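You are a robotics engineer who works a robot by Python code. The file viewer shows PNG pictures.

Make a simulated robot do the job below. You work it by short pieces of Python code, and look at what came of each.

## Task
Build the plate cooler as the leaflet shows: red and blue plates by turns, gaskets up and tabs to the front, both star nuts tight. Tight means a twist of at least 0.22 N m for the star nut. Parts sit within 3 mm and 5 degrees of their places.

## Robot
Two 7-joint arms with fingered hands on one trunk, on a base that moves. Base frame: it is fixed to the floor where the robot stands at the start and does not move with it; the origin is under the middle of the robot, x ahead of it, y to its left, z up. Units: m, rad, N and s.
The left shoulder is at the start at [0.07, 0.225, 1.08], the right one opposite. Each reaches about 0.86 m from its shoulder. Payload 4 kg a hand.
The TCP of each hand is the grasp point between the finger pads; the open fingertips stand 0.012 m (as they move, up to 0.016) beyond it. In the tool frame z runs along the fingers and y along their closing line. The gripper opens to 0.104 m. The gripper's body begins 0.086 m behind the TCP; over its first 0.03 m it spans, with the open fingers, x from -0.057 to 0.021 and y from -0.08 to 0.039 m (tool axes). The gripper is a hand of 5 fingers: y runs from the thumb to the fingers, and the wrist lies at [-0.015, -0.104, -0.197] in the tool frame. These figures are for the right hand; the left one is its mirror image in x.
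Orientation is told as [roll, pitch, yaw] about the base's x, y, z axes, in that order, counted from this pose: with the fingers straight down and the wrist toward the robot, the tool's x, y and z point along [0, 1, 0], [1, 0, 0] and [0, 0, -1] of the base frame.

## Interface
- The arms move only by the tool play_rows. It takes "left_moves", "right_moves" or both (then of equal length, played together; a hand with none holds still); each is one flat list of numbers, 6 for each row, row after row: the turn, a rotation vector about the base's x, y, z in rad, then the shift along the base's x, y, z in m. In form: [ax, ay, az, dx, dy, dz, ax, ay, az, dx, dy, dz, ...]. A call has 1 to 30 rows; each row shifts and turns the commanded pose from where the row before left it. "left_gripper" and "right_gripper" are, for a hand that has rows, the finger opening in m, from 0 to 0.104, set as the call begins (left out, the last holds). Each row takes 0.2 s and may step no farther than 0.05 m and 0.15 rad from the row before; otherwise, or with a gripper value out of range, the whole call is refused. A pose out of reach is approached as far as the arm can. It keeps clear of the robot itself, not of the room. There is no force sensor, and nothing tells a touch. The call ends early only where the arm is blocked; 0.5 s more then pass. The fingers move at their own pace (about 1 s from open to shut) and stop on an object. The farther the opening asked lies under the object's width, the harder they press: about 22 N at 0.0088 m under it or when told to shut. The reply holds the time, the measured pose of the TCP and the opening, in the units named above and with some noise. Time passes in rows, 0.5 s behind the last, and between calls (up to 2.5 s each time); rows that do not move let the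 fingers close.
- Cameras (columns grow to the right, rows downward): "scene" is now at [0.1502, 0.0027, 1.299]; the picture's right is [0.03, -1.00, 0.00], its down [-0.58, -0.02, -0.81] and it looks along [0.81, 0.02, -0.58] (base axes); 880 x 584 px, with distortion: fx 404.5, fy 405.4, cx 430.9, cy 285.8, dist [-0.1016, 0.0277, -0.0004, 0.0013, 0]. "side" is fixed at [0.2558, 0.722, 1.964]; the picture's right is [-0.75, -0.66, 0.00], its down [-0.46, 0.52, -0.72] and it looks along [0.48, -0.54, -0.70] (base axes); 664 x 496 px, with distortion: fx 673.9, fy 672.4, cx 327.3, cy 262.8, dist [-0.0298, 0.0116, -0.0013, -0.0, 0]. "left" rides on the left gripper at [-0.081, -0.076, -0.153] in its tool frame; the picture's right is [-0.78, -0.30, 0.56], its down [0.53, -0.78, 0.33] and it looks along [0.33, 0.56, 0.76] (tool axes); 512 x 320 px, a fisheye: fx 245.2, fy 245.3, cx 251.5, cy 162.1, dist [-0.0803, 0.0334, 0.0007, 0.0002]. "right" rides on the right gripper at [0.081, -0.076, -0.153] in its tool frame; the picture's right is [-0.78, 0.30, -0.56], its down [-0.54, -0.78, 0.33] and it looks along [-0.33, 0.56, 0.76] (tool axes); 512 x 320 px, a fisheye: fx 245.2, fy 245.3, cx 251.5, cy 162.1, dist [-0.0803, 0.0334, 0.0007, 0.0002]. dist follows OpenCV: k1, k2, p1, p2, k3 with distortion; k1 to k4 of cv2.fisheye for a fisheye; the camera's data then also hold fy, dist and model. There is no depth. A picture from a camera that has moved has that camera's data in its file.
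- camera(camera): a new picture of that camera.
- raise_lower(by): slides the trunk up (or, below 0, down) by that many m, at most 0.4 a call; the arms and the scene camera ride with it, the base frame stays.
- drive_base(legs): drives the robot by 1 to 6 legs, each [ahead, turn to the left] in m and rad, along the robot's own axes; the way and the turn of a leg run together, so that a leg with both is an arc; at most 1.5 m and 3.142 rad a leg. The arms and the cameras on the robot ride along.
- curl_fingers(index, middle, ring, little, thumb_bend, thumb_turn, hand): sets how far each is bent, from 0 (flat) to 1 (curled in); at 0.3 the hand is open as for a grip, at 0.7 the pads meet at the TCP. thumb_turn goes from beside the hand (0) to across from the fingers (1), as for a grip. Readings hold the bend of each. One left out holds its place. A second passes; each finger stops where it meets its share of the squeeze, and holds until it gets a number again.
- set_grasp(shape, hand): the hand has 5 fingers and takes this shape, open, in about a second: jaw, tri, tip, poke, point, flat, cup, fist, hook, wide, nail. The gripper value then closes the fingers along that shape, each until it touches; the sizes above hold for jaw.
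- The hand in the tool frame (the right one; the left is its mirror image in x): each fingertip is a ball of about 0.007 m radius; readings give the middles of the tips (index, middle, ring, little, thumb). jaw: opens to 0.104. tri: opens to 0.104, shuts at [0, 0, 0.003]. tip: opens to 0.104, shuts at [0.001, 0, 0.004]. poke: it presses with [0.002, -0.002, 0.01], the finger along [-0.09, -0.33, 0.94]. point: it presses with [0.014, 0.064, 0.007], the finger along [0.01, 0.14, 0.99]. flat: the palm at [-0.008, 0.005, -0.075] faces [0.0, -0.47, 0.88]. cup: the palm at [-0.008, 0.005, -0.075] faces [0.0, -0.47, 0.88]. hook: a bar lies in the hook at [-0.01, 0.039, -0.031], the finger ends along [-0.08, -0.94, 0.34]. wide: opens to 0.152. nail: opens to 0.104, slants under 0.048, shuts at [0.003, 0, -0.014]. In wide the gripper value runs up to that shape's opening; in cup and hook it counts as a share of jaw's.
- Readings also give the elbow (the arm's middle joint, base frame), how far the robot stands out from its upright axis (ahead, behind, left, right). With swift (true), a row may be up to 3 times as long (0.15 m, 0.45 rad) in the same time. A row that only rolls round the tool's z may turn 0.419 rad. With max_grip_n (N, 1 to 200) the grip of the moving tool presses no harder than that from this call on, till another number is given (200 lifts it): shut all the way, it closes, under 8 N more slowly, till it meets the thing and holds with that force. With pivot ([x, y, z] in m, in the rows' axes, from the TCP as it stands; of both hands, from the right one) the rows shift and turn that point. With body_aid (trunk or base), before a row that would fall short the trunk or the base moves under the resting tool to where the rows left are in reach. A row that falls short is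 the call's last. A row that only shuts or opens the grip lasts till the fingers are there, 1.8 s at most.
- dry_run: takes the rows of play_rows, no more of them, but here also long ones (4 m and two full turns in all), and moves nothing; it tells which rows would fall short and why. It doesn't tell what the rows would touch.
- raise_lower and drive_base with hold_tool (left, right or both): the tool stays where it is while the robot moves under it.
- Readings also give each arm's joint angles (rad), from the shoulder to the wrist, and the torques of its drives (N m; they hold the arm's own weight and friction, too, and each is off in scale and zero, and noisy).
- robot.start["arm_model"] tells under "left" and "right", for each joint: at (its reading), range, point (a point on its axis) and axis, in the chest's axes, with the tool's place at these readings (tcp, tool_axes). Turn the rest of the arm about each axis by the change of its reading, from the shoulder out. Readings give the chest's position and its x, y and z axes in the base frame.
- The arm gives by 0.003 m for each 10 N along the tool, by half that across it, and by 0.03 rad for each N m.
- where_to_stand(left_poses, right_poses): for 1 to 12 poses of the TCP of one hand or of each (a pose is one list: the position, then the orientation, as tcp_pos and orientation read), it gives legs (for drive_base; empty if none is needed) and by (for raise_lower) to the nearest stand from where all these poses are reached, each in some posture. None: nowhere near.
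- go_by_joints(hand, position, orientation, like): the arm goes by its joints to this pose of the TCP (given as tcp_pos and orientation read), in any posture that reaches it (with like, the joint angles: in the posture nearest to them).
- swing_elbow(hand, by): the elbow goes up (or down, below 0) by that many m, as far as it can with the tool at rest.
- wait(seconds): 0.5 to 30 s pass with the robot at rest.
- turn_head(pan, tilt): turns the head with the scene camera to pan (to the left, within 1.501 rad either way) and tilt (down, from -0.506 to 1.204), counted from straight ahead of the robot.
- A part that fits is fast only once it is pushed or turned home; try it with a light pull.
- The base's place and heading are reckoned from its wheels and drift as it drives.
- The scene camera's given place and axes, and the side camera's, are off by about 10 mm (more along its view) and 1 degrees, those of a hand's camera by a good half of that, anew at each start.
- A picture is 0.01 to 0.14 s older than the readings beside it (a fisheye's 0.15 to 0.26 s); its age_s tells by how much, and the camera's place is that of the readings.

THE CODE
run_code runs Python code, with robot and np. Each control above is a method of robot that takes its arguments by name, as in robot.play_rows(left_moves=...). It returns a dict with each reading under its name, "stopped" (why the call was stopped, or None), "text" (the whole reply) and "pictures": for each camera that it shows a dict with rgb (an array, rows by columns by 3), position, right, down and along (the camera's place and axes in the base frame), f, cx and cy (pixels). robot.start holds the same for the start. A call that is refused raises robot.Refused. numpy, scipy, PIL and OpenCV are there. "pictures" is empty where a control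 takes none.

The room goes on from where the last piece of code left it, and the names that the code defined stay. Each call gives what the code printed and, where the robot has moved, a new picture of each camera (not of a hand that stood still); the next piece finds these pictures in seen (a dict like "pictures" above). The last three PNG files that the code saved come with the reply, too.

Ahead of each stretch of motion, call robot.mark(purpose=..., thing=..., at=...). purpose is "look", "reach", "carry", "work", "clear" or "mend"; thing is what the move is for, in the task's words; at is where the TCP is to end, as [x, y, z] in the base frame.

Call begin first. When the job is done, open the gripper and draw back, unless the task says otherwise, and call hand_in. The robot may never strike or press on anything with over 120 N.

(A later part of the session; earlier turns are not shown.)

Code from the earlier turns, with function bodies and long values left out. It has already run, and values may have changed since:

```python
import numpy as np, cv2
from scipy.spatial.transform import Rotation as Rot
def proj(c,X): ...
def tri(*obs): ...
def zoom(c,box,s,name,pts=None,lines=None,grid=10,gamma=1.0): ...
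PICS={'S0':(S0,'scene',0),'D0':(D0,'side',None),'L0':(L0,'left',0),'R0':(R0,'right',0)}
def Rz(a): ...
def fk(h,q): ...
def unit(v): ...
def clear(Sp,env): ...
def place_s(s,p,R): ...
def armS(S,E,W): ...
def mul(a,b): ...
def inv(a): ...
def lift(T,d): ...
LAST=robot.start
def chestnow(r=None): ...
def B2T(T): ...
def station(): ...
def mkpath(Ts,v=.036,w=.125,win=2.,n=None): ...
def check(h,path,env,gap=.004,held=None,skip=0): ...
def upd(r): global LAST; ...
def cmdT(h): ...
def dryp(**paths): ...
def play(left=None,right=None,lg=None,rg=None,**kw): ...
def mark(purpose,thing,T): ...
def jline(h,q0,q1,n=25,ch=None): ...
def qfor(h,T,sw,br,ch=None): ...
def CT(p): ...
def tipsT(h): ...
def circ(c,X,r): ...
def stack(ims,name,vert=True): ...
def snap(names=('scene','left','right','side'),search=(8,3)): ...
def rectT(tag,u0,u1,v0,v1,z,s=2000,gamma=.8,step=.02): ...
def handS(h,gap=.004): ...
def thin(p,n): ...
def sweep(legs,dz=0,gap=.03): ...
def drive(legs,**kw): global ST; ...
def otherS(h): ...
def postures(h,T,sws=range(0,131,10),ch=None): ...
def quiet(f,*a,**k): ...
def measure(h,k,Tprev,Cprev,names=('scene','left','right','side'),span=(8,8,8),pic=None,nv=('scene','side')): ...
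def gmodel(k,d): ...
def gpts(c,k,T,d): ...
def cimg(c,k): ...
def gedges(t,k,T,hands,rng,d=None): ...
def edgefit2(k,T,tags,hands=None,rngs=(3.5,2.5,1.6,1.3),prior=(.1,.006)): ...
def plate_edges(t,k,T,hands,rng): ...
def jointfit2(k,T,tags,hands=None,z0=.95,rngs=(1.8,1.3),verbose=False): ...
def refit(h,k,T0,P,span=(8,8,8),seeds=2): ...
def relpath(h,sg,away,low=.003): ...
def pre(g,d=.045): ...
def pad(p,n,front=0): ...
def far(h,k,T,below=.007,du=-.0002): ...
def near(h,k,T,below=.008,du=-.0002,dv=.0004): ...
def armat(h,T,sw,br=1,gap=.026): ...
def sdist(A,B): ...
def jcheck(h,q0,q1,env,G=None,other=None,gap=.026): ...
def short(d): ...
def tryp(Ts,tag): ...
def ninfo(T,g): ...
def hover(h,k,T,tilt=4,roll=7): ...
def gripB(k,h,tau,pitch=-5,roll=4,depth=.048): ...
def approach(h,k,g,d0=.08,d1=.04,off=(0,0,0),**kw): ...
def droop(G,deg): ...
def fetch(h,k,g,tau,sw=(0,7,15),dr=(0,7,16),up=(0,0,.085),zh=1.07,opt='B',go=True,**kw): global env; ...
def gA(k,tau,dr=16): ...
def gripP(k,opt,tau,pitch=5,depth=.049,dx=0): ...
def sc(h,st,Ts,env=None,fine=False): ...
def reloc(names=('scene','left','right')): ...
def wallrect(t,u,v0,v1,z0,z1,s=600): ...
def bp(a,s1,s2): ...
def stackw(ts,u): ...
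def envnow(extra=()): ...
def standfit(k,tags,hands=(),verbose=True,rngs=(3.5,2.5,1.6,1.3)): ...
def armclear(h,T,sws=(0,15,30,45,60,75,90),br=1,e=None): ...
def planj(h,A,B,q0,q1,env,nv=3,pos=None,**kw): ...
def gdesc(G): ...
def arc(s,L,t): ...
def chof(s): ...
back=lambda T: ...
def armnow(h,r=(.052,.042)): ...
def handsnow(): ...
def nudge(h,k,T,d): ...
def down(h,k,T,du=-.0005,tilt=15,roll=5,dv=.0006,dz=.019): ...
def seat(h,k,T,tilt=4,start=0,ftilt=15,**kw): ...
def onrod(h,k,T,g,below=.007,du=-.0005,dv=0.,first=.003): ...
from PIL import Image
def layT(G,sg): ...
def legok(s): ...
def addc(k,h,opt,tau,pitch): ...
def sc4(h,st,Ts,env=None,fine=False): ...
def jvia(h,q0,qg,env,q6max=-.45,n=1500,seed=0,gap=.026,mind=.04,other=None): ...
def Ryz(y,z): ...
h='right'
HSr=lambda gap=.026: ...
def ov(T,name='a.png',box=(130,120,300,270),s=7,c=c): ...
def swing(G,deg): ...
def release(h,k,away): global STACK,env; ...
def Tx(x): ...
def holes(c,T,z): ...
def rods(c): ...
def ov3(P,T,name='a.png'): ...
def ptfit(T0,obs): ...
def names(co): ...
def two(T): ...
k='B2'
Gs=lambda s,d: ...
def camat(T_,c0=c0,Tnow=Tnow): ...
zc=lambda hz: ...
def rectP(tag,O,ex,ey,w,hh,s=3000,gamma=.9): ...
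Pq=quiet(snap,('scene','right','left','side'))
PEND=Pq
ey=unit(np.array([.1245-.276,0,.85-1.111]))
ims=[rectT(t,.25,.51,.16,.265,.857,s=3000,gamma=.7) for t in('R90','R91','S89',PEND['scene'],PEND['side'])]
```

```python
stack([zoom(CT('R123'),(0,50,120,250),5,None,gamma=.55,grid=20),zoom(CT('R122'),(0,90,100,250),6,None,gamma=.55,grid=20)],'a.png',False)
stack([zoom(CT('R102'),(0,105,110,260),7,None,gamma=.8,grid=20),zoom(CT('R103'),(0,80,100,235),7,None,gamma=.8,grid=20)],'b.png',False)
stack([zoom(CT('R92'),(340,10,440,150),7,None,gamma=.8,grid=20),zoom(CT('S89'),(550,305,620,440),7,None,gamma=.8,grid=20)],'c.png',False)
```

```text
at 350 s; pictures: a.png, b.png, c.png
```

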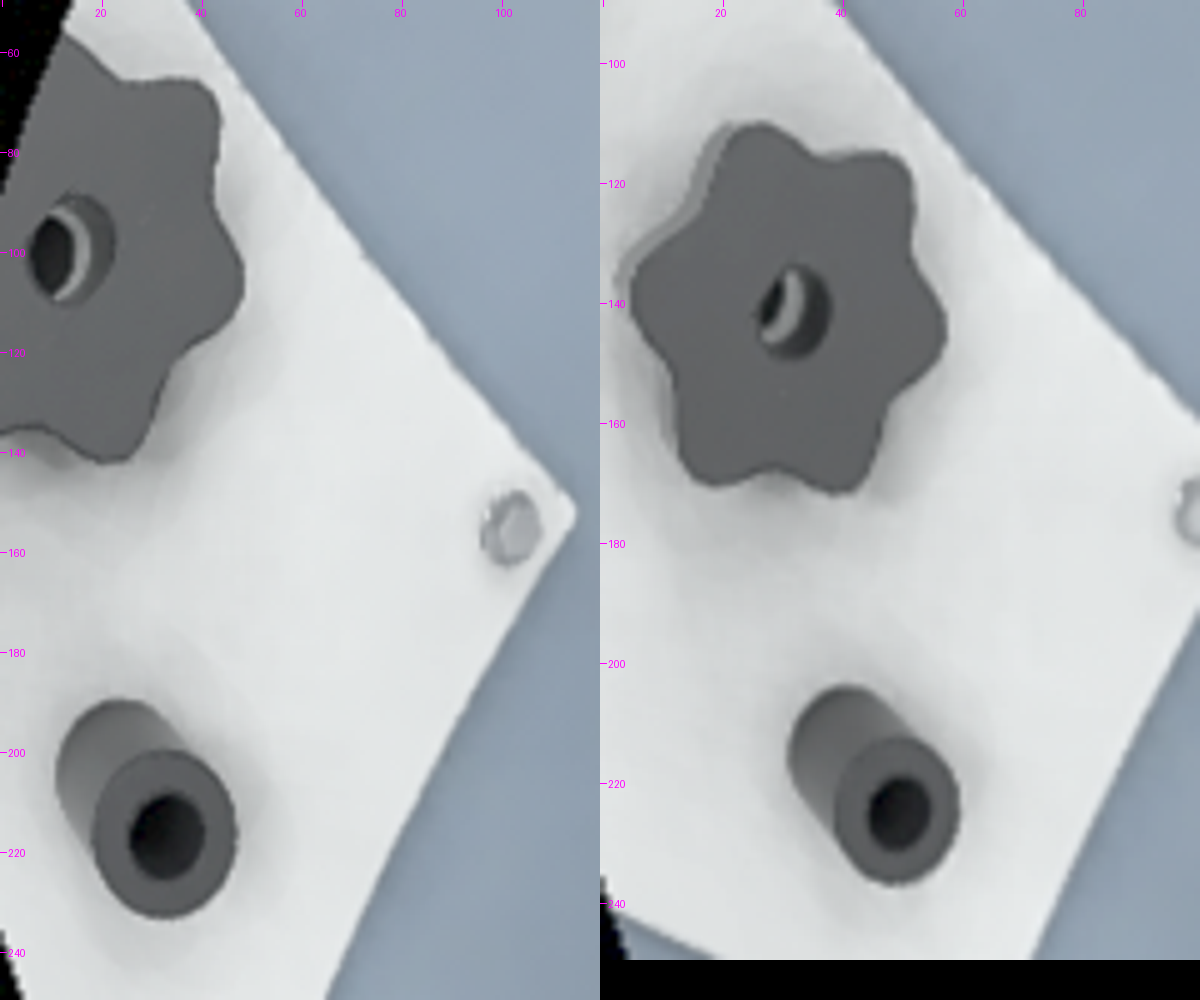

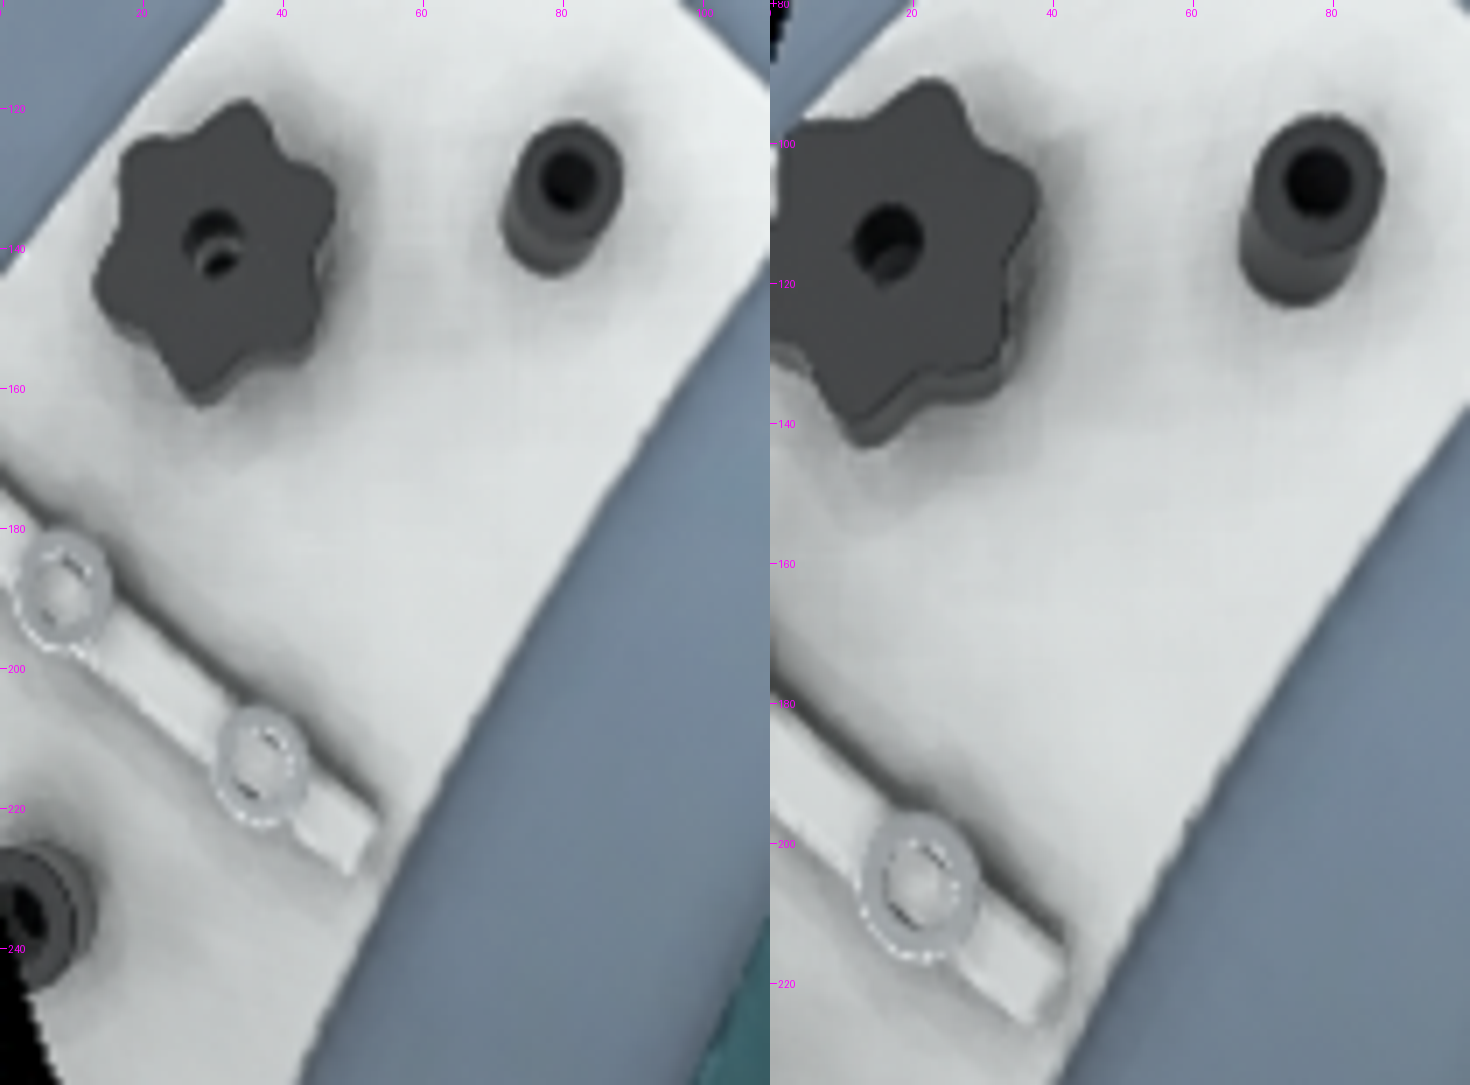

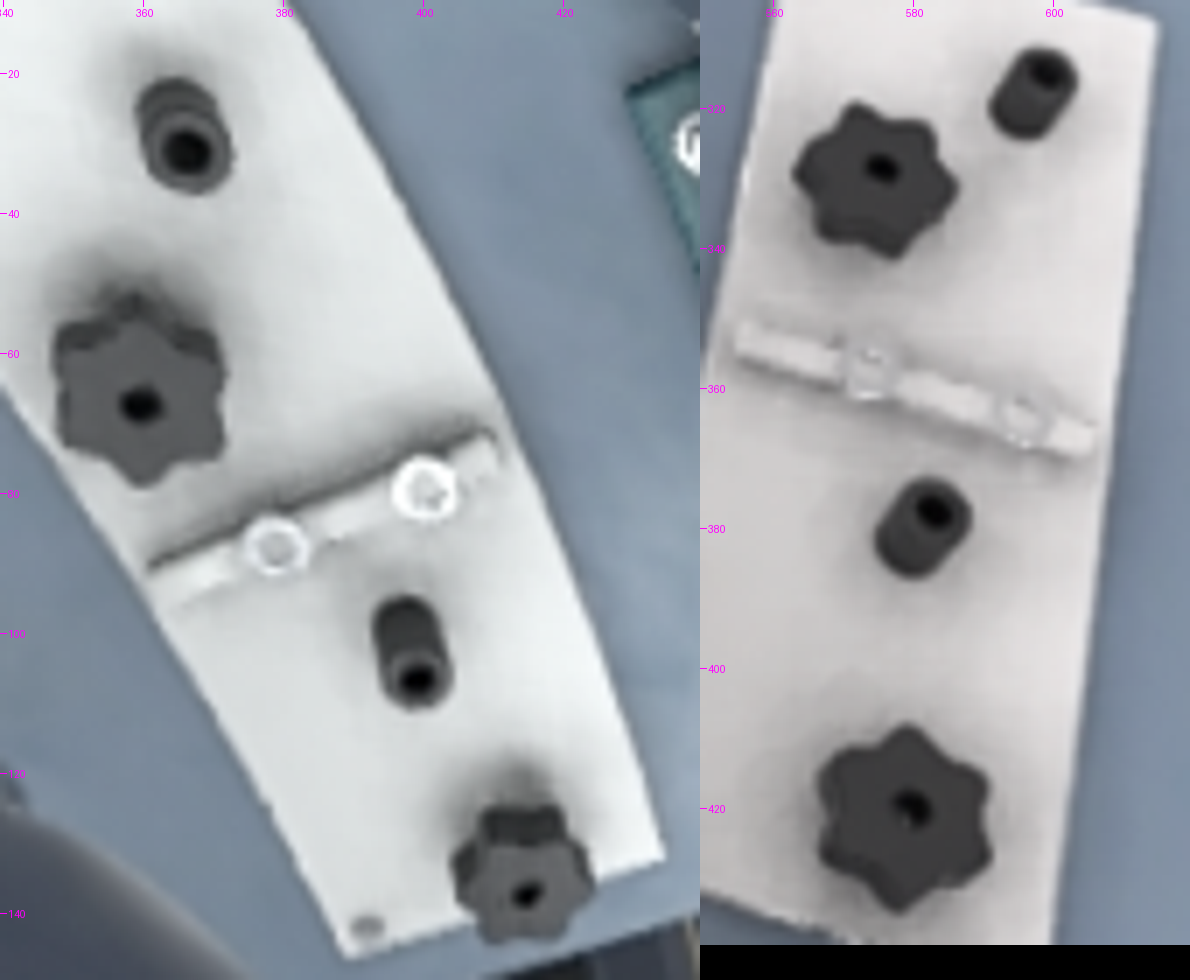

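```python
def TR_(**o): X,r=tri(*[(CT(t),uv) for t,uv in o.items()]);return X.round(4),r
print('w1',TR_(R102=(8.7,189),R92=(378.8,87.6),S89=(573.8,357.3)))
print('w2',TR_(R102=(37,214),R103=(20.9,206.2),R92=(400,79.3),S89=(595.5,364.5)))
print('sleeve far top',TR_(R102=(81,130.3),R103=(78,105.4),R92=(366,31),R122=(49.2,224.7),R123=(32.8,216.6),S89=(598.8,315.2)))
print('sleeve near top',TR_(R92=(398.8,106.7),S89=(582.8,377.3),R102=(3.5,235)))
print('nut far top',TR_(R102=(30.2,139),R103=(16.6,114.2),R92=(359.5,67.4),R122=(31.8,141.3),R123=(14.3,99.3),S89=(575.3,328.4)))
print('nut near top',TR_(R92=(414.6,137.2),S89=(579.7,420)))
stack([rectT('R122',.015,.11,.2,.29,.871,s=8000,gamma=.6,step=.01),rectT('R103',-.025,.07,.19,.28,.858,s=8000,gamma=.9,step=.01)],'a.png',False)
stack([rectT('R102',-.025,.02,.19,.28,.858,s=8000,gamma=1.5,step=.01),rectT('R92',-.025,.02,.19,.28,.858,s=8000,gamma=1.5,step=.01),rectT('S89',-.025,.02,.19,.28,.858,s=8000,gamma=1.5,step=.01)],'b.png')
```

```text
w1 (array([-0.0059,  0.2517,  0.8583]), [0.4, 0.3, 0.1])
w2 (array([-0.0064,  0.214 ,  0.8574]), [0.3, 0.2, 0.2, 0.2])
sleeve far top (array([0.0867, 0.2224, 0.8691]), [0.3, 0.4, 0.4, 1.8, 1.4, 0.4])
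sleeve near top (array([-0.043 ,  0.2337,  0.8694]), [0.6, 0.4, 1.4])
nut far top (array([0.044 , 0.2593, 0.8702]), [0.4, 0.6, 0.4, 1.8, 2.1, 0.4])
nut near top (array([-0.1161,  0.2288,  0.8707]), [0.0, 0.0])
at 350 s; pictures: a.png, b.png
```

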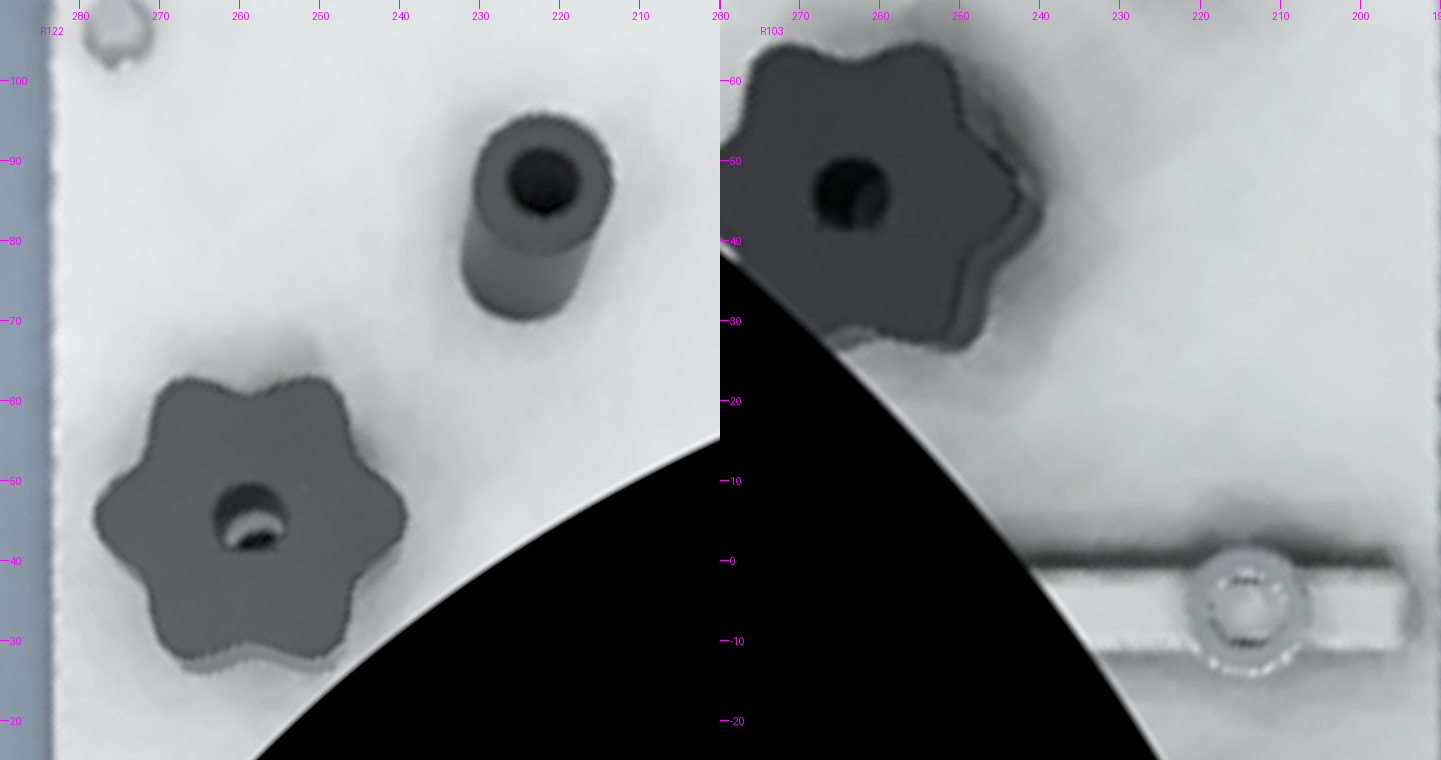

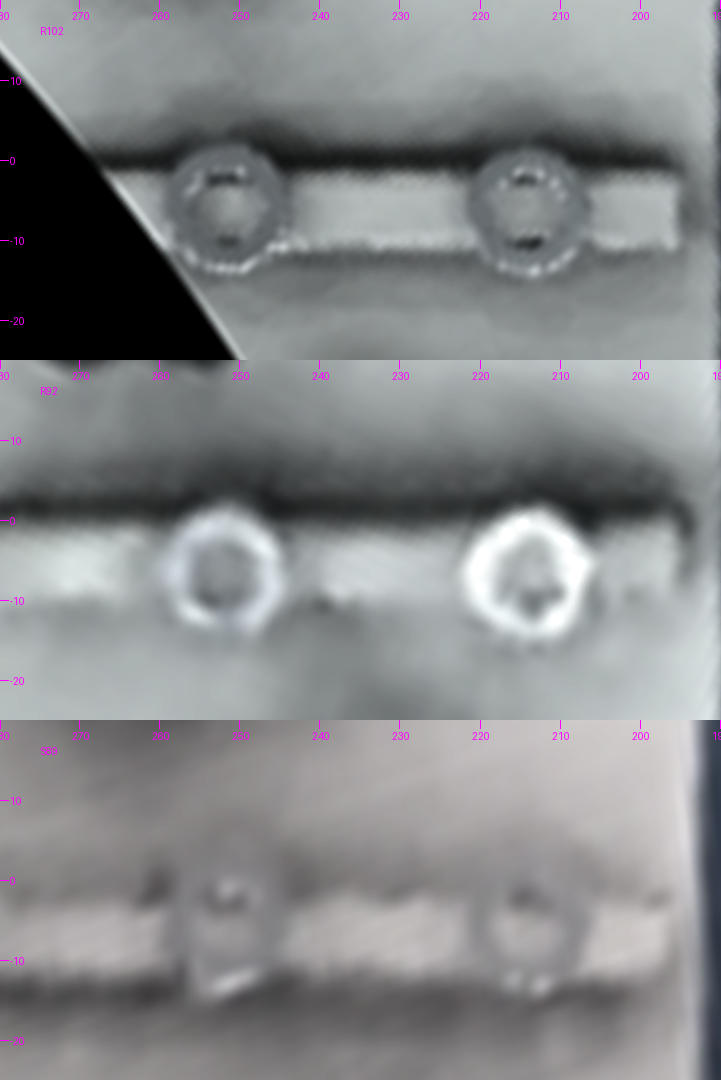

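```python
PARTS=dict(w1=np.array([-.0059,.2517,.858]),w2=np.array([-.0062,.214,.858]),sF=np.array([.0867,.2224,.869]),sN=np.array([-.043,.2337,.869]),nF=np.array([.044,.2593,.8705]),nN=np.array([-.1161,.2288,.8705]))
print('handle top corners',TR_(R90=(76,108),S89=proj(CT('S89'),[.370,.2105,.857])[0]))
PP=(np.array([.380,.212,.847]),Rz(np.arctan2(.0016,.188)))   # x along length, origin bottom centre
def gPP(tau,z=.0195,dx=0.):
    t=np.radians(tau);R=Ryz([0,-1,0],[np.sin(t),0,-np.cos(t)]);return np.array([dx,0,z])-R@np.array([-.002,0,.004]),R
env=envnow();st=station()
for tau in(10,20):
  g=mul(PP,gPP(tau))
  for th in(.85,1.,1.15): print(tau,th,sc4(h,(st[0],st[1],th,st[3]),[g,lift(g,[0,0,.08])]).round(2))
g=mul(PP,gPP(15));postures(h,g,range(0,91,15),chof((st[0],st[1],1.05,st[3])))
for yaw in(90,-90):
    Tl=mul((np.array([0,0,1.0]),Rz(np.radians(yaw))),gPP(15));print(yaw);postures(h,Tl,range(15,106,15))
```

```text
handle top corners (array([0.3521, 0.2149, 0.872 ]), [0.6, 0.2])
10 0.85 [-1. -1.]
10 1.0 [0.11 0.11]
10 1.15 [0.21 0.21]
20 0.85 [0.24 0.24]
20 1.0 [0.38 0.42]
20 1.15 [0.44 0.47]
0 [ 0.48  0.71  0.59  0.69  2.68  1.41 -1.24] | [-0.46 -1.41  1.9 ] [0.18 0.6 ] [0.01 0.27 1.1 ]
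15 [ 0.43  0.78  0.38  0.69  2.91  1.44 -1.15] | [-0.23 -1.44  1.99] [-0.05  0.57] [0.02 0.25 1.11]
30 [ 0.39  0.87  0.16  0.69 -3.14  1.45 -1.06] | [ 0.   -1.45  2.08] [-0.28  0.56] [0.02 0.23 1.12]
45 [ 0.39  0.95 -0.09  0.69 -2.9   1.44 -0.97] | [ 0.24 -1.44  2.17] [-0.04  0.57] [0.03 0.21 1.14]
60 [ 0.42  1.04 -0.36  0.69 -2.67  1.41 -0.88] | [ 0.47 -1.41  2.26] [0.19 0.6 ] [0.04 0.21 1.16]
75 [ 0.51  1.11 -0.69  0.69 -2.44  1.36 -0.81] | [ 0.7  -1.36  2.33] [0.42 0.65] [0.05 0.2  1.18]
90 [ 0.67  1.17 -1.08  0.69 -2.21  1.29 -0.74] | [ 0.93 -1.29  2.4 ] [0.65 0.6 ] [0.06 0.21 1.2 ]
90
15 [ 0.22  0.42  0.19  2.05 -2.43  1.64 -2.98] | [ 0.71 -1.64  0.16] [0.02 0.37] [-0.35 -0.05  1.02]
30 [ 0.19  0.63  0.05  2.05 -2.31  1.48 -2.81] | [ 0.83 -1.48  0.33] [0.19 0.46] [-0.37 -0.11  1.05]
45 [ 0.19  0.85 -0.1   2.05 -2.21  1.3  -2.67] | [ 0.93 -1.3   0.48] [0.34 0.46] [-0.38 -0.16  1.1 ]
60 [ 0.27  1.06 -0.31  2.05 -2.14  1.11 -2.53] | [ 1.   -1.11  0.62] [0.46 0.46] [-0.38 -0.2   1.15]
75 [ 0.53  1.26 -0.69  2.05 -2.09  0.91 -2.39] | [ 1.06 -0.91  0.75] [0.46 0.46] [-0.37 -0.22  1.22]
90 [ 1.3   1.35 -1.58  2.05 -2.07  0.71 -2.23] | [ 1.08 -0.71  0.91] [0.46 0.46] [-0.36 -0.23  1.28]
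105 [ 2.05  1.25 -2.46  2.05 -2.1   0.51 -2.04] | [ 1.04 -0.51  1.1 ] [0.1 0.1] [-0.33 -0.22  1.35]
-90
15 [ 0.79  0.14 -0.22  1.29  3.12  2.7  -0.02] | [-0.02 -2.7   3.12] [-0.69 -0.69] [-0.18  0.03  1.09]
30 [ 0.84  0.28 -0.45  1.29 -2.64  2.66  0.33] | [ 0.5  -2.66 -2.81] [-0.65 -0.65] [-0.18 -0.01  1.11]
45 [ 0.92  0.41 -0.69  1.29 -2.23  2.55  0.58] | [ 0.91 -2.55 -2.57] [-0.55 -0.55] [-0.18 -0.05  1.13]
60 [ 1.05  0.51 -0.96  1.29 -1.92  2.41  0.7 ] | [ 1.22 -2.41 -2.44] [-0.4 -0.4] [-0.17 -0.07  1.17]
75 [ 1.21  0.58 -1.25  1.29 -1.68  2.25  0.75] | [ 1.46 -2.25 -2.39] [-0.25 -0.25] [-0.16 -0.09  1.21]
90 [ 1.39  0.61 -1.57  1.29 -1.47  2.09  0.75] | [ 1.67 -2.09 -2.39] [-0.08 -0.08] [-0.16 -0.1   1.26]
105 [ 1.57  0.58 -1.88  1.29 -1.28  1.93  0.72] | [ 1.86 -1.93 -2.42] [0.07 0.07] [-0.15 -0.09  1.3 ]
at 350 s; pictures: none, as the robot has not moved
```

```python
THP=1.07;st=station();chN=chof(st);chP=chof((st[0],st[1],THP,st[3]));MNP=mul(chN,inv(chP))
g=mul(PP,gPP(16));q0=np.array(LAST['right_joint angles'])
for pos in((.14,.2,1.07),(.1,.17,1.08),(.17,.22,1.07)):
  I1=mul(MNP,(np.array(pos),g[1]))
  for sw in(50,70):
    q1,m=qfor(h,I1,sw,1);w=9
    ch=B2T(chestnow());p_,R_,Pj,_=fk(h,q1);Sp=np.r_[place_s(handS(h,.04),p_,R_),armS(Pj[1],Pj[3],Pj[5])]
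    w=min((clear(place_s(Sp,*chof((st[0],st[1],t,st[3]))),env) for t in np.linspace(st[2],THP,25)),key=lambda x:x[0])
    print(pos,I1[0].round(2),sw,q1.round(2),round(m,2),'turn',w,jcheck(h,q0,q1,env,gap=.012))
  pr=mkpath([cmdT(h),I1]);print(len(pr),check(h,pr,env,.03)[0],short(dryp(right=pr)))
print(sweep([[0,THP-st[2]]]))
```

```text
(0.14, 0.2, 1.07) [-0.33 -0.29  1.07] 50 [-0.73  0.91  0.93  2.22  0.56 -2.34  2.45] -0.33 turn (np.float64(0.05146828483300834), 'rodR') {'hand': (np.float64(0.0632), 'tabB', 14), 'plate': (9, None, 0), 'arm': (np.float64(0.199), 'rodR'), 'other': 9, 'dev': np.float64(0.102), 'z': (np.float64(1.004), np.float64(1.07)), 'rot': 2.74, 'dq': np.float64(2.65)}
(0.14, 0.2, 1.07) [-0.33 -0.29  1.07] 70 [ 1.93  2.07 -1.98  2.22  0.89 -2.12  2.75] -0.12 turn (np.float64(0.051445811829866746), 'rodR') {'hand': (np.float64(0.0682), 'tabB', 1), 'plate': (9, None, 0), 'arm': (np.float64(0.249), 'tabB'), 'other': 9, 'dev': np.float64(0.067), 'z': (np.float64(1.006), np.float64(1.07)), 'rot': 1.94, 'dq': np.float64(1.64)}
16 (np.float64(0.0592), 'tabB', 1) every row is in reach
(0.1, 0.17, 1.08) [-0.37 -0.27  1.08] 50 [-0.87  0.8   1.09  2.37  0.6  -2.35  2.43] -0.35 turn (np.float64(0.06797496776325604), 'rodR') {'hand': (np.float64(0.0667), 'tabB', 1), 'plate': (9, None, 0), 'arm': (np.float64(0.2), 'rodR'), 'other': 9, 'dev': np.float64(0.135), 'z': (np.float64(1.009), np.float64(1.08)), 'rot': 2.86, 'dq': np.float64(2.81)}
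(0.1, 0.17, 1.08) [-0.37 -0.27  1.08] 70 [ 1.82  2.22 -1.86  2.37  0.9  -2.13  2.74] -0.12 turn (np.float64(0.06793010549437853), 'rodR') {'hand': (np.float64(0.0692), 'tabB', 1), 'plate': (9, None, 0), 'arm': (np.float64(0.249), 'tabB'), 'other': 9, 'dev': np.float64(0.066), 'z': (np.float64(1.017), np.float64(1.08)), 'rot': 1.95, 'dq': np.float64(1.64)}
16 (np.float64(0.0596), 'tabB', 1) every row is in reach
(0.17, 0.22, 1.07) [-0.3  -0.31  1.07] 50 [-0.61  0.99  0.83  2.1   0.55 -2.32  2.44] -0.32 turn (np.float64(0.0507731751269564), 'rodR') {'hand': (np.float64(0.0532), 'tabB', 14), 'plate': (9, None, 0), 'arm': (np.float64(0.199), 'rodR'), 'other': 9, 'dev': np.float64(0.077), 'z': (np.float64(1.006), np.float64(1.07)), 'rot': 2.66, 'dq': np.float64(2.55)}
(0.17, 0.22, 1.07) [-0.3  -0.31  1.07] 70 [ 2.03  1.98 -2.05  2.1   0.89 -2.12  2.73] -0.11 turn (np.float64(0.050756425013132885), 'rodR') {'hand': (np.float64(0.0675), 'tabB', 1), 'plate': (9, None, 0), 'arm': (np.float64(0.249), 'tabB'), 'other': 9, 'dev': np.float64(0.065), 'z': (np.float64(1.002), np.float64(1.07)), 'rot': 1.94, 'dq': np.float64(1.63)}
16 (np.float64(0.059), 'tabB', 1) every row is in reach
((np.float64(-0.0030457836919863647), 'rodL'), array([-0.477,  0.321,  1.07 ,  1.306]))
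at 350 s; pictures: scene, side
```

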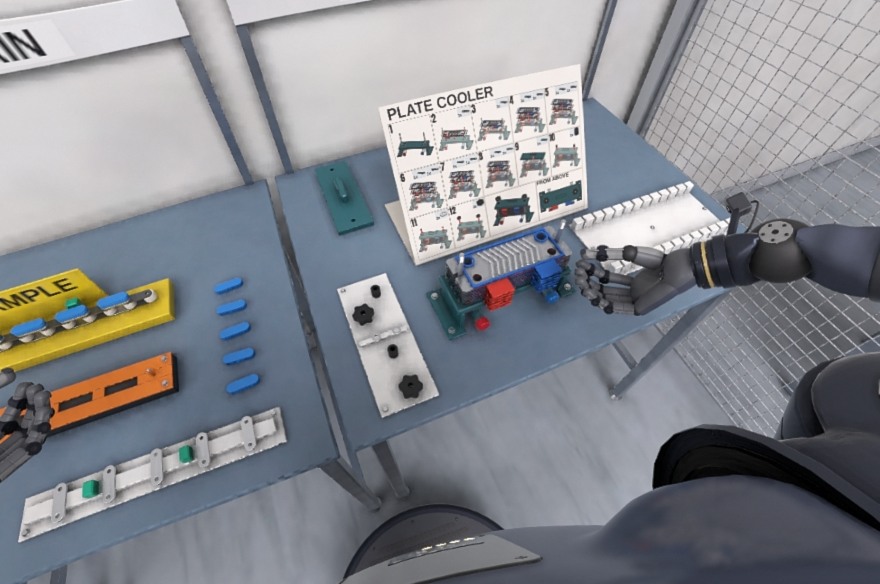

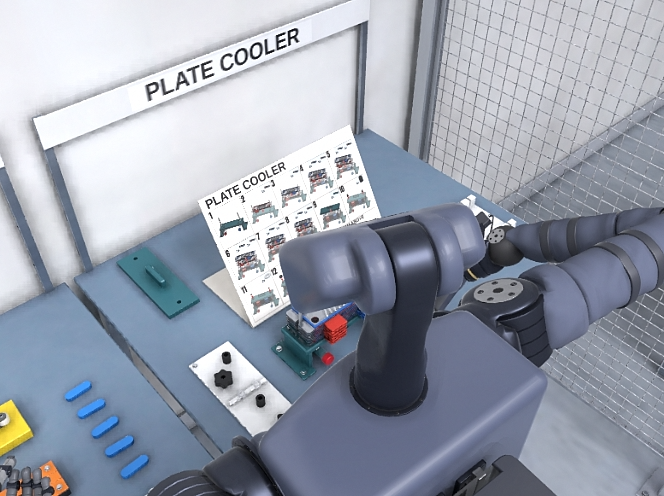

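```python
gp=lift(pre(g,.06),[0,0,.01]);qg,_=qfor(h,gp,60,1,chP);print(qg.round(2))
def fkT(h,q,ch): p_,R_,Pj,_=fk(h,q);return mul(ch,(p_,R_)),Pj
def turnclear(h,q,t0,t1,gap=.04,extra=None):
    p_,R_,Pj,_=fk(h,q);Sp=np.r_[place_s(handS(h,gap),p_,R_),armS(Pj[1],Pj[3],Pj[5])]
    if extra is not None: Sp=np.r_[Sp,place_s(extra,p_,R_)]
    st=station();return min((clear(place_s(Sp,*chof((st[0],st[1],t,st[3]))),env) for t in np.linspace(t0,t1,30)),key=lambda x:x[0])
for dz,rot in((.07,0),(.07,.3),(.08,.5)):
    # lift and begin to roll the palm down
    A=cmdT(h);Rg=mul(MNP,g)[1];rv=Rot.from_matrix(Rg@A[1].T).as_rotvec();I1=(A[0]+[-.02,-.03,dz],Rot.from_rotvec(rv*rot).as_matrix()@A[1])
    o=[]
    for sw in(50,70,90):
        q1,m=qfor(h,I1,sw,1);o.append((sw,q1.round(2).tolist(),round(m,2),turnclear(h,q1,st[2],THP)))
    print(dz,rot,np.linalg.norm(rv).round(2),short(dryp(right=mkpath([A,I1]))));[print('   ',x) for x in o]
    I1P=mul(inv(MNP),I1);q1,m=qfor(h,I1,70,1);pj,arm=jline(h,q1,qg,13,chP);print('   line',check(h,pj,env,.04)[0],min(clear(a,env) for a in arm),[x[0].round(2).tolist() for x in pj[::3]])
```

```text
[ 0.08  1.15 -0.01  1.07  0.5  -1.62  2.3 ]
0.07 0 1.62 every row is in reach
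    (50, [-0.71, 0.88, 0.88, 2.1, 1.85, -1.32, 2.27], np.float64(0.42), (np.float64(0.057004873493374415), 'rodL'))
    (70, [2.0, 2.09, -2.09, 2.1, 2.06, -1.04, 2.15], np.float64(0.42), (np.float64(0.05697578276016652), 'rodL'))
    (90, [1.38, 1.99, -1.72, 2.1, 2.36, -0.79, 1.91], np.float64(0.42), (np.float64(0.056955107040358284), 'rodL'))
   line (np.float64(0.0442), 'pp', 12) (np.float64(0.10136874375894941), 'leaf') [[0.04, 0.47, 1.11], [0.19, 0.42, 1.1], [0.3, 0.43, 1.11], [0.37, 0.39, 1.05], [0.36, 0.21, 0.94]]
0.07 0.3 1.62 every row is in reach
    (50, [-0.52, 1.06, 0.81, 2.27, 1.52, -1.64, 2.8], np.float64(0.2), (np.float64(0.06817580330870052), 'rodL'))
    (70, [1.98, 1.91, -1.91, 2.27, 1.65, -1.31, 2.8], np.float64(0.21), (np.float64(0.06816159019035746), 'rodL'))
    (90, [1.03, 1.92, -1.18, 2.27, 1.81, -0.99, 2.74], np.float64(0.25), (np.float64(0.06814223540107626), 'rodL'))
   line (np.float64(0.0442), 'pp', 12) (np.float64(0.10136874375894941), 'leaf') [[0.04, 0.47, 1.11], [0.19, 0.46, 1.13], [0.3, 0.46, 1.13], [0.37, 0.4, 1.06], [0.36, 0.21, 0.94]]
0.08 0.5 1.62 every row is in reach
    (50, [-0.02, 1.16, 0.37, 2.29, 1.43, -1.99, 3.11], np.float64(-0.1), (np.float64(0.08571807208985588), 'rodL'))
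    (70, [-0.66, 1.43, 0.84, 2.29, 1.56, -1.67, 3.13], np.float64(-0.13), (np.float64(0.08575195587971585), 'rodL'))
    (90, [0.53, 1.8, -0.53, 2.29, 1.68, -1.34, 3.12], np.float64(-0.11), (np.float64(0.0857105881109468), 'rodL'))
   line (np.float64(0.0442), 'pp', 12) (np.float64(0.10136874375894941), 'leaf') [[0.04, 0.47, 1.12], [0.17, 0.45, 1.1], [0.28, 0.39, 1.05], [0.34, 0.3, 0.99], [0.36, 0.21, 0.94]]
at 350 s; pictures: scene, side
```

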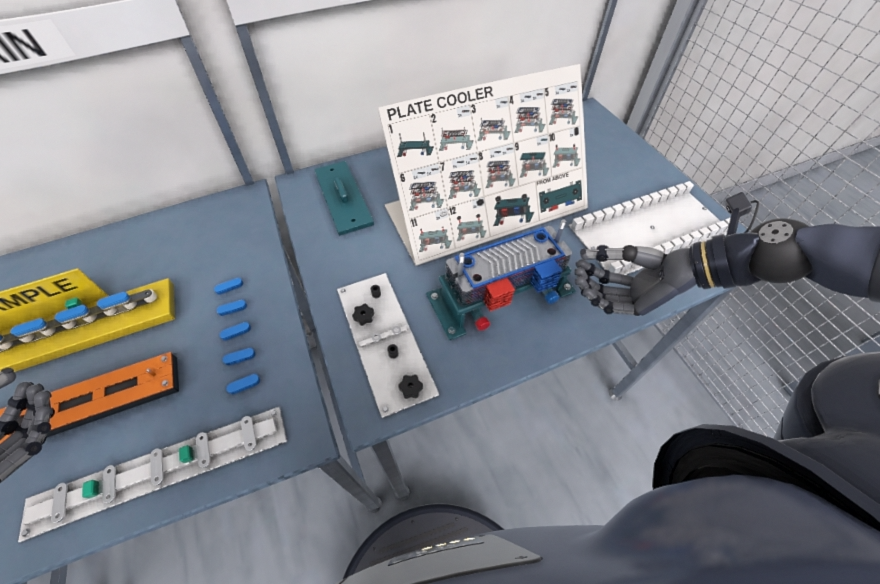

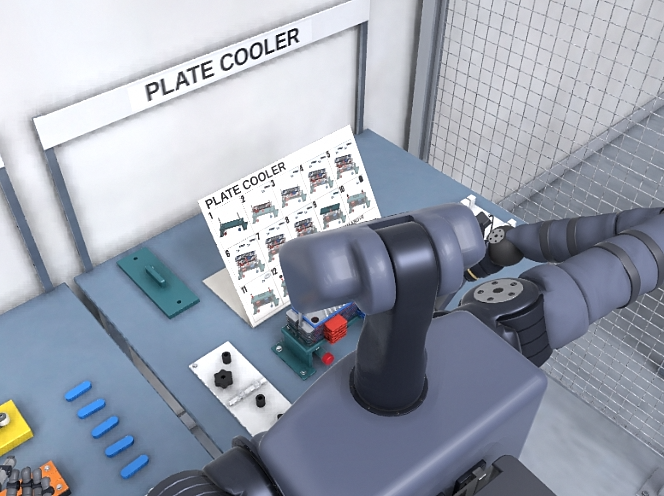

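```python
A=cmdT(h);Rg=mul(MNP,g)[1];rv=Rot.from_matrix(Rg@A[1].T).as_rotvec();I1=(A[0]+[-.01,-.04,.07],Rot.from_rotvec(rv*.15).as_matrix()@A[1])
mark('reach','pressure plate',g);play(right=mkpath([A,I1],v=.03))
L=[[0.,float(THP-station()[2])]];sw_=sweep(L);print(sw_);assert sw_[0][0]>.035
r=drive(L);print(r['stopped'])
r=upd(robot.set_grasp(shape='tri',hand='right'));print(r['right_fingertips'],r['right_bend'],r['right_finger_gap'])
P=reloc(('scene',))
```

```text
right at [-0.1158 -0.0919  1.1102] err mm [-1.7  0.1  1.1] rot [-0.002 -0.003 -0.   ] gap 0.011 q [1.028, 1.962, -1.333, 2.152, 2.131, -0.777, 2.276] elb [-0.53 -0.22  1.37] t 351.7
((np.float64(0.06871766838620137), 'rodL'), array([-0.477,  0.32 ,  1.07 ,  1.307]))
None
[[0.0078, 0.0561, 0.0041], [-0.009, 0.0572, 0.0038], [-0.0255, -0.0076, -0.0512], [-0.036, -0.0087, -0.0569], [0.0, -0.0588, 0.0023]] [0.31, 0.31, 0.93, 0.93, 0.31, 0.98] 0.1019
base shift 4 [ 0.001   0.0089 -0.0102  0.0053  0.0003  0.0065]
S132 4 marks; shift [-0.0006  0.0072  0.0002 -0.0006  0.0006  0.0044]
station [-0.4758  0.3193  1.0882  1.3067] [ 0.0034 -0.0002 -0.008 ] [array([ 0.0001,  0.0007, -0.    ,  0.    , -0.    , -0.0001])]
at 356 s; pictures: scene, right, left, side
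```

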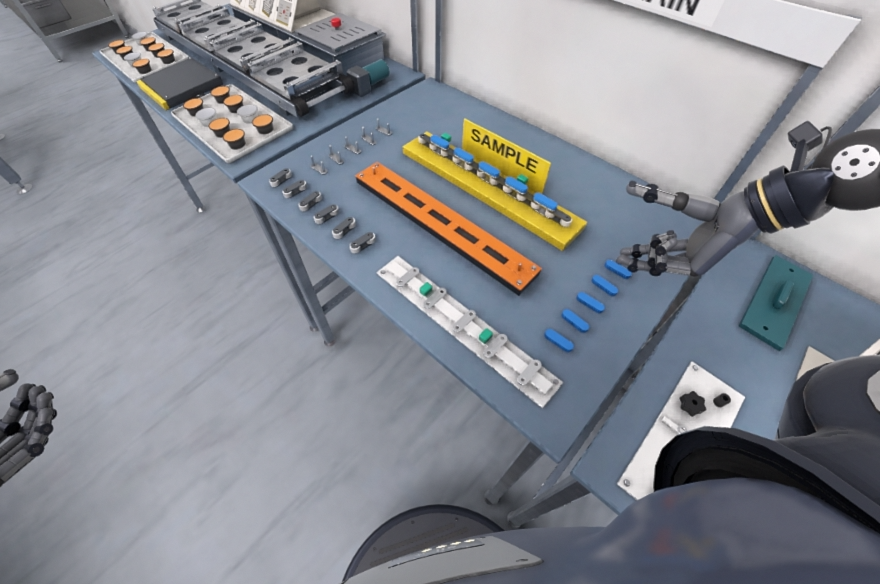

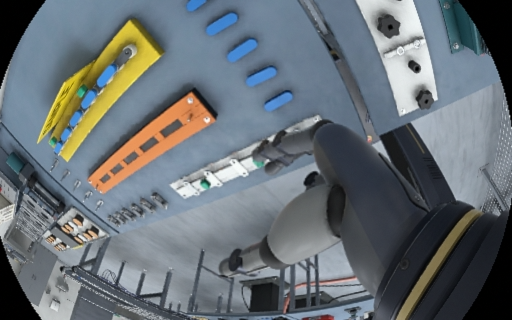

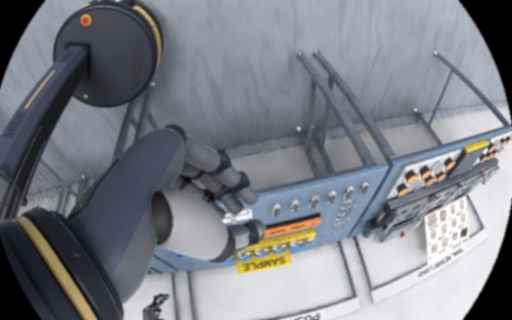

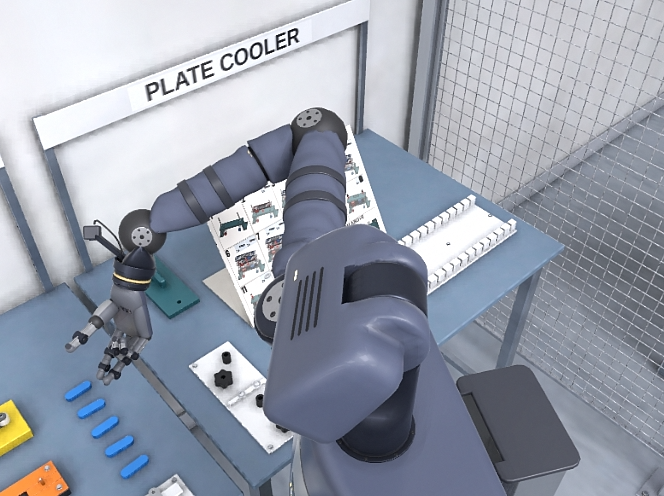

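```python
def gPP(tau,z=.0195,dx=0.):
    t=np.radians(tau);R=Ryz([0,-1,0],[np.sin(t),0,-np.cos(t)]);return np.array([dx,0,z])-R@np.array([0,0,.0035]),R
_handS_jaw=handS;SHAPE={'right':'tri','left':'jaw'}
def handS(h,gap=.004):
    s=_handS_jaw(h,gap)
    if SHAPE[h]!='jaw':
        s=s.copy();m=-1 if h=='left' else 1
        for f_,x in((2,-.026),(3,-.037)):
            s[5*f_:5*f_+3]=[(m*x,-.008,-.052,.007),(m*x,.004,-.036,.009),(m*x,.026,-.04,.01)]
    return s
g=mul(PP,gPP(14,.0205));gp=pre(g,.06);env=envnow()
qa=np.array(LAST['right_joint angles']);qb,m=qfor(h,gp,65,1);print(qb.round(2),m,sc4(h,station(),[g,lift(g,[0,0,.08])]));print(jcheck(h,qa,qb,env,gap=.1))
Ts=planj(h,cmdT(h),pre(g,.1),qa,qb,env,2,[(.17,.39,1.08),(.28,.29,1.04)],gap=.06,chd=.04,sig=(.02,.15));pa=mkpath(Ts+[gp],v=[.04]*(len(Ts)-1)+[.022])
print(len(pa),[t[0].round(3) for t in Ts],check(h,pa,env,.06)[0],dryp(right=thin(pa,27)+[g,lift(g,[0,0,.1])]))
```

```text
[ 0.08  1.19 -0.09  1.01  0.59 -1.59  2.3 ] 0.4187512596482976 [0.3386 0.3386]
{'hand': (np.float64(0.0386), 'pp', 24), 'plate': (9, None, 0), 'arm': (np.float64(0.1), 'leaf'), 'other': 9, 'dev': np.float64(0.144), 'z': (np.float64(0.929), np.float64(1.109)), 'rot': 1.64, 'dq': np.float64(1.54)}
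plan rows 12 hand 0.061 plate None other 9.000 joint 0.36
16 [array([0.047, 0.483, 1.11 ]), array([0.152, 0.385, 1.061]), array([0.27 , 0.293, 1.017]), array([0.355, 0.212, 0.968])] (np.float64(0.0356), 'pp', 15) every row is in reach
at 356 s; pictures: scene, side
```

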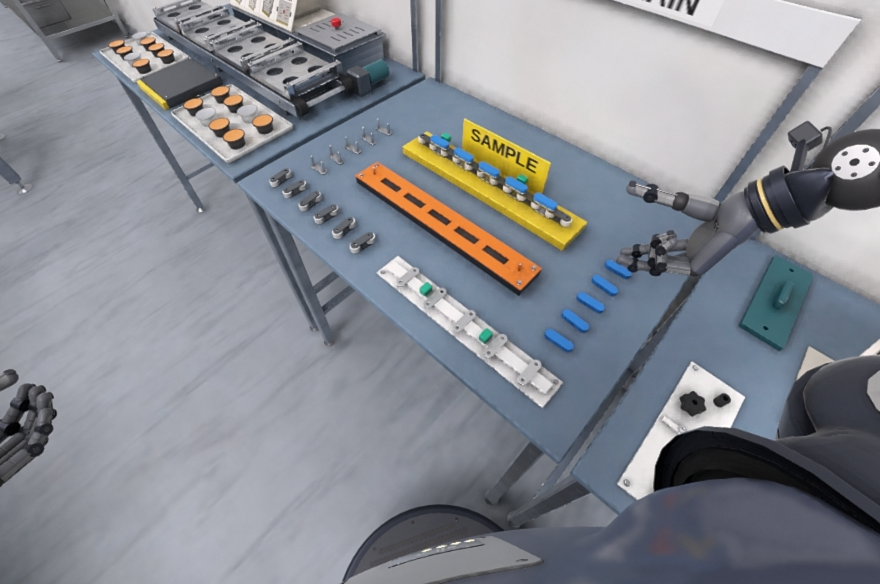

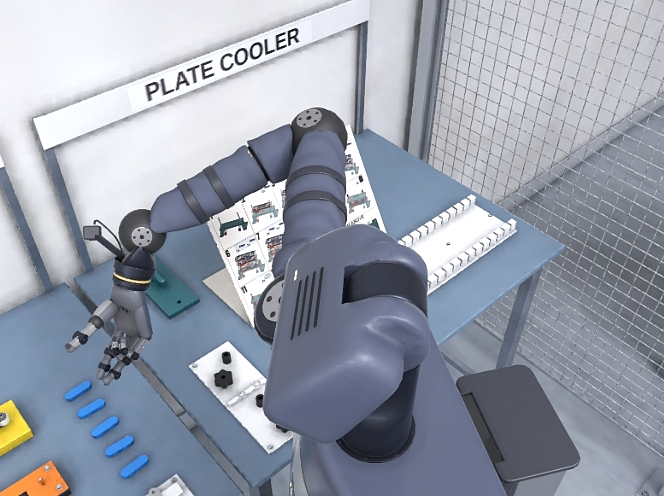

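```python
pa=mkpath(Ts+[pre(g,.045)],v=[.04]*(len(Ts)-1)+[.022])
mark('reach','pressure plate',g);play(right=pa,rg=.038)
PPL,PPW,PPH,HV=.115,.04,.010,.0944
def pplines(c,T,under=False):
    z=0 if under else PPH;t=np.linspace(0,6.3,24);f=lambda X:proj(c,np.array(X,float)@T[1].T+T[0])
    rect=lambda a,b,z:np.concatenate([np.linspace(p,q,8) for p,q in(([a,b,z],[-a,b,z]),([-a,b,z],[-a,-b,z]),([-a,-b,z],[a,-b,z]),([a,-b,z],[a,b,z]))])
    return [f(rect(PPL,PPW,z)),f(rect(.032,.004,.030))]+[f(np.c_[x+.00475*np.cos(t),.00475*np.sin(t),np.full(24,z)]) for x in(-HV,HV)]
P=snap(('right','scene','side'));c=CT(P['right']);zoom(c,(100,60,400,320),5,'a.png',lines=pplines(c,PP)+[circ(c,X,.0065) for X in tipsT(h)],gamma=.7,grid=20);print(LAST['right_fingertips'])
```

```text
right at [0.3672 0.2142 0.9152] err mm [-1.   2.3  0.7] rot [0.003 0.004 0.002] gap 0.0373 q [0.595, 1.36, -1.065, 0.944, 1.033, -1.365, 2.463] elb [0.06 0.18 1.24] t 360.3
R133 0 [0. 0. 0. 0. 0. 0.]
S133 4 [ 0.0001  0.0007  0.0001 -0.0002  0.0002  0.0002]
[[0.0088, 0.0259, 0.0039], [-0.0084, 0.0265, 0.0036], [-0.0248, -0.0077, -0.0547], [-0.0367, -0.0079, -0.0612], [0.0002, -0.0265, 0.0024]]
at 360 s; pictures: scene, right, side, a.png
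```

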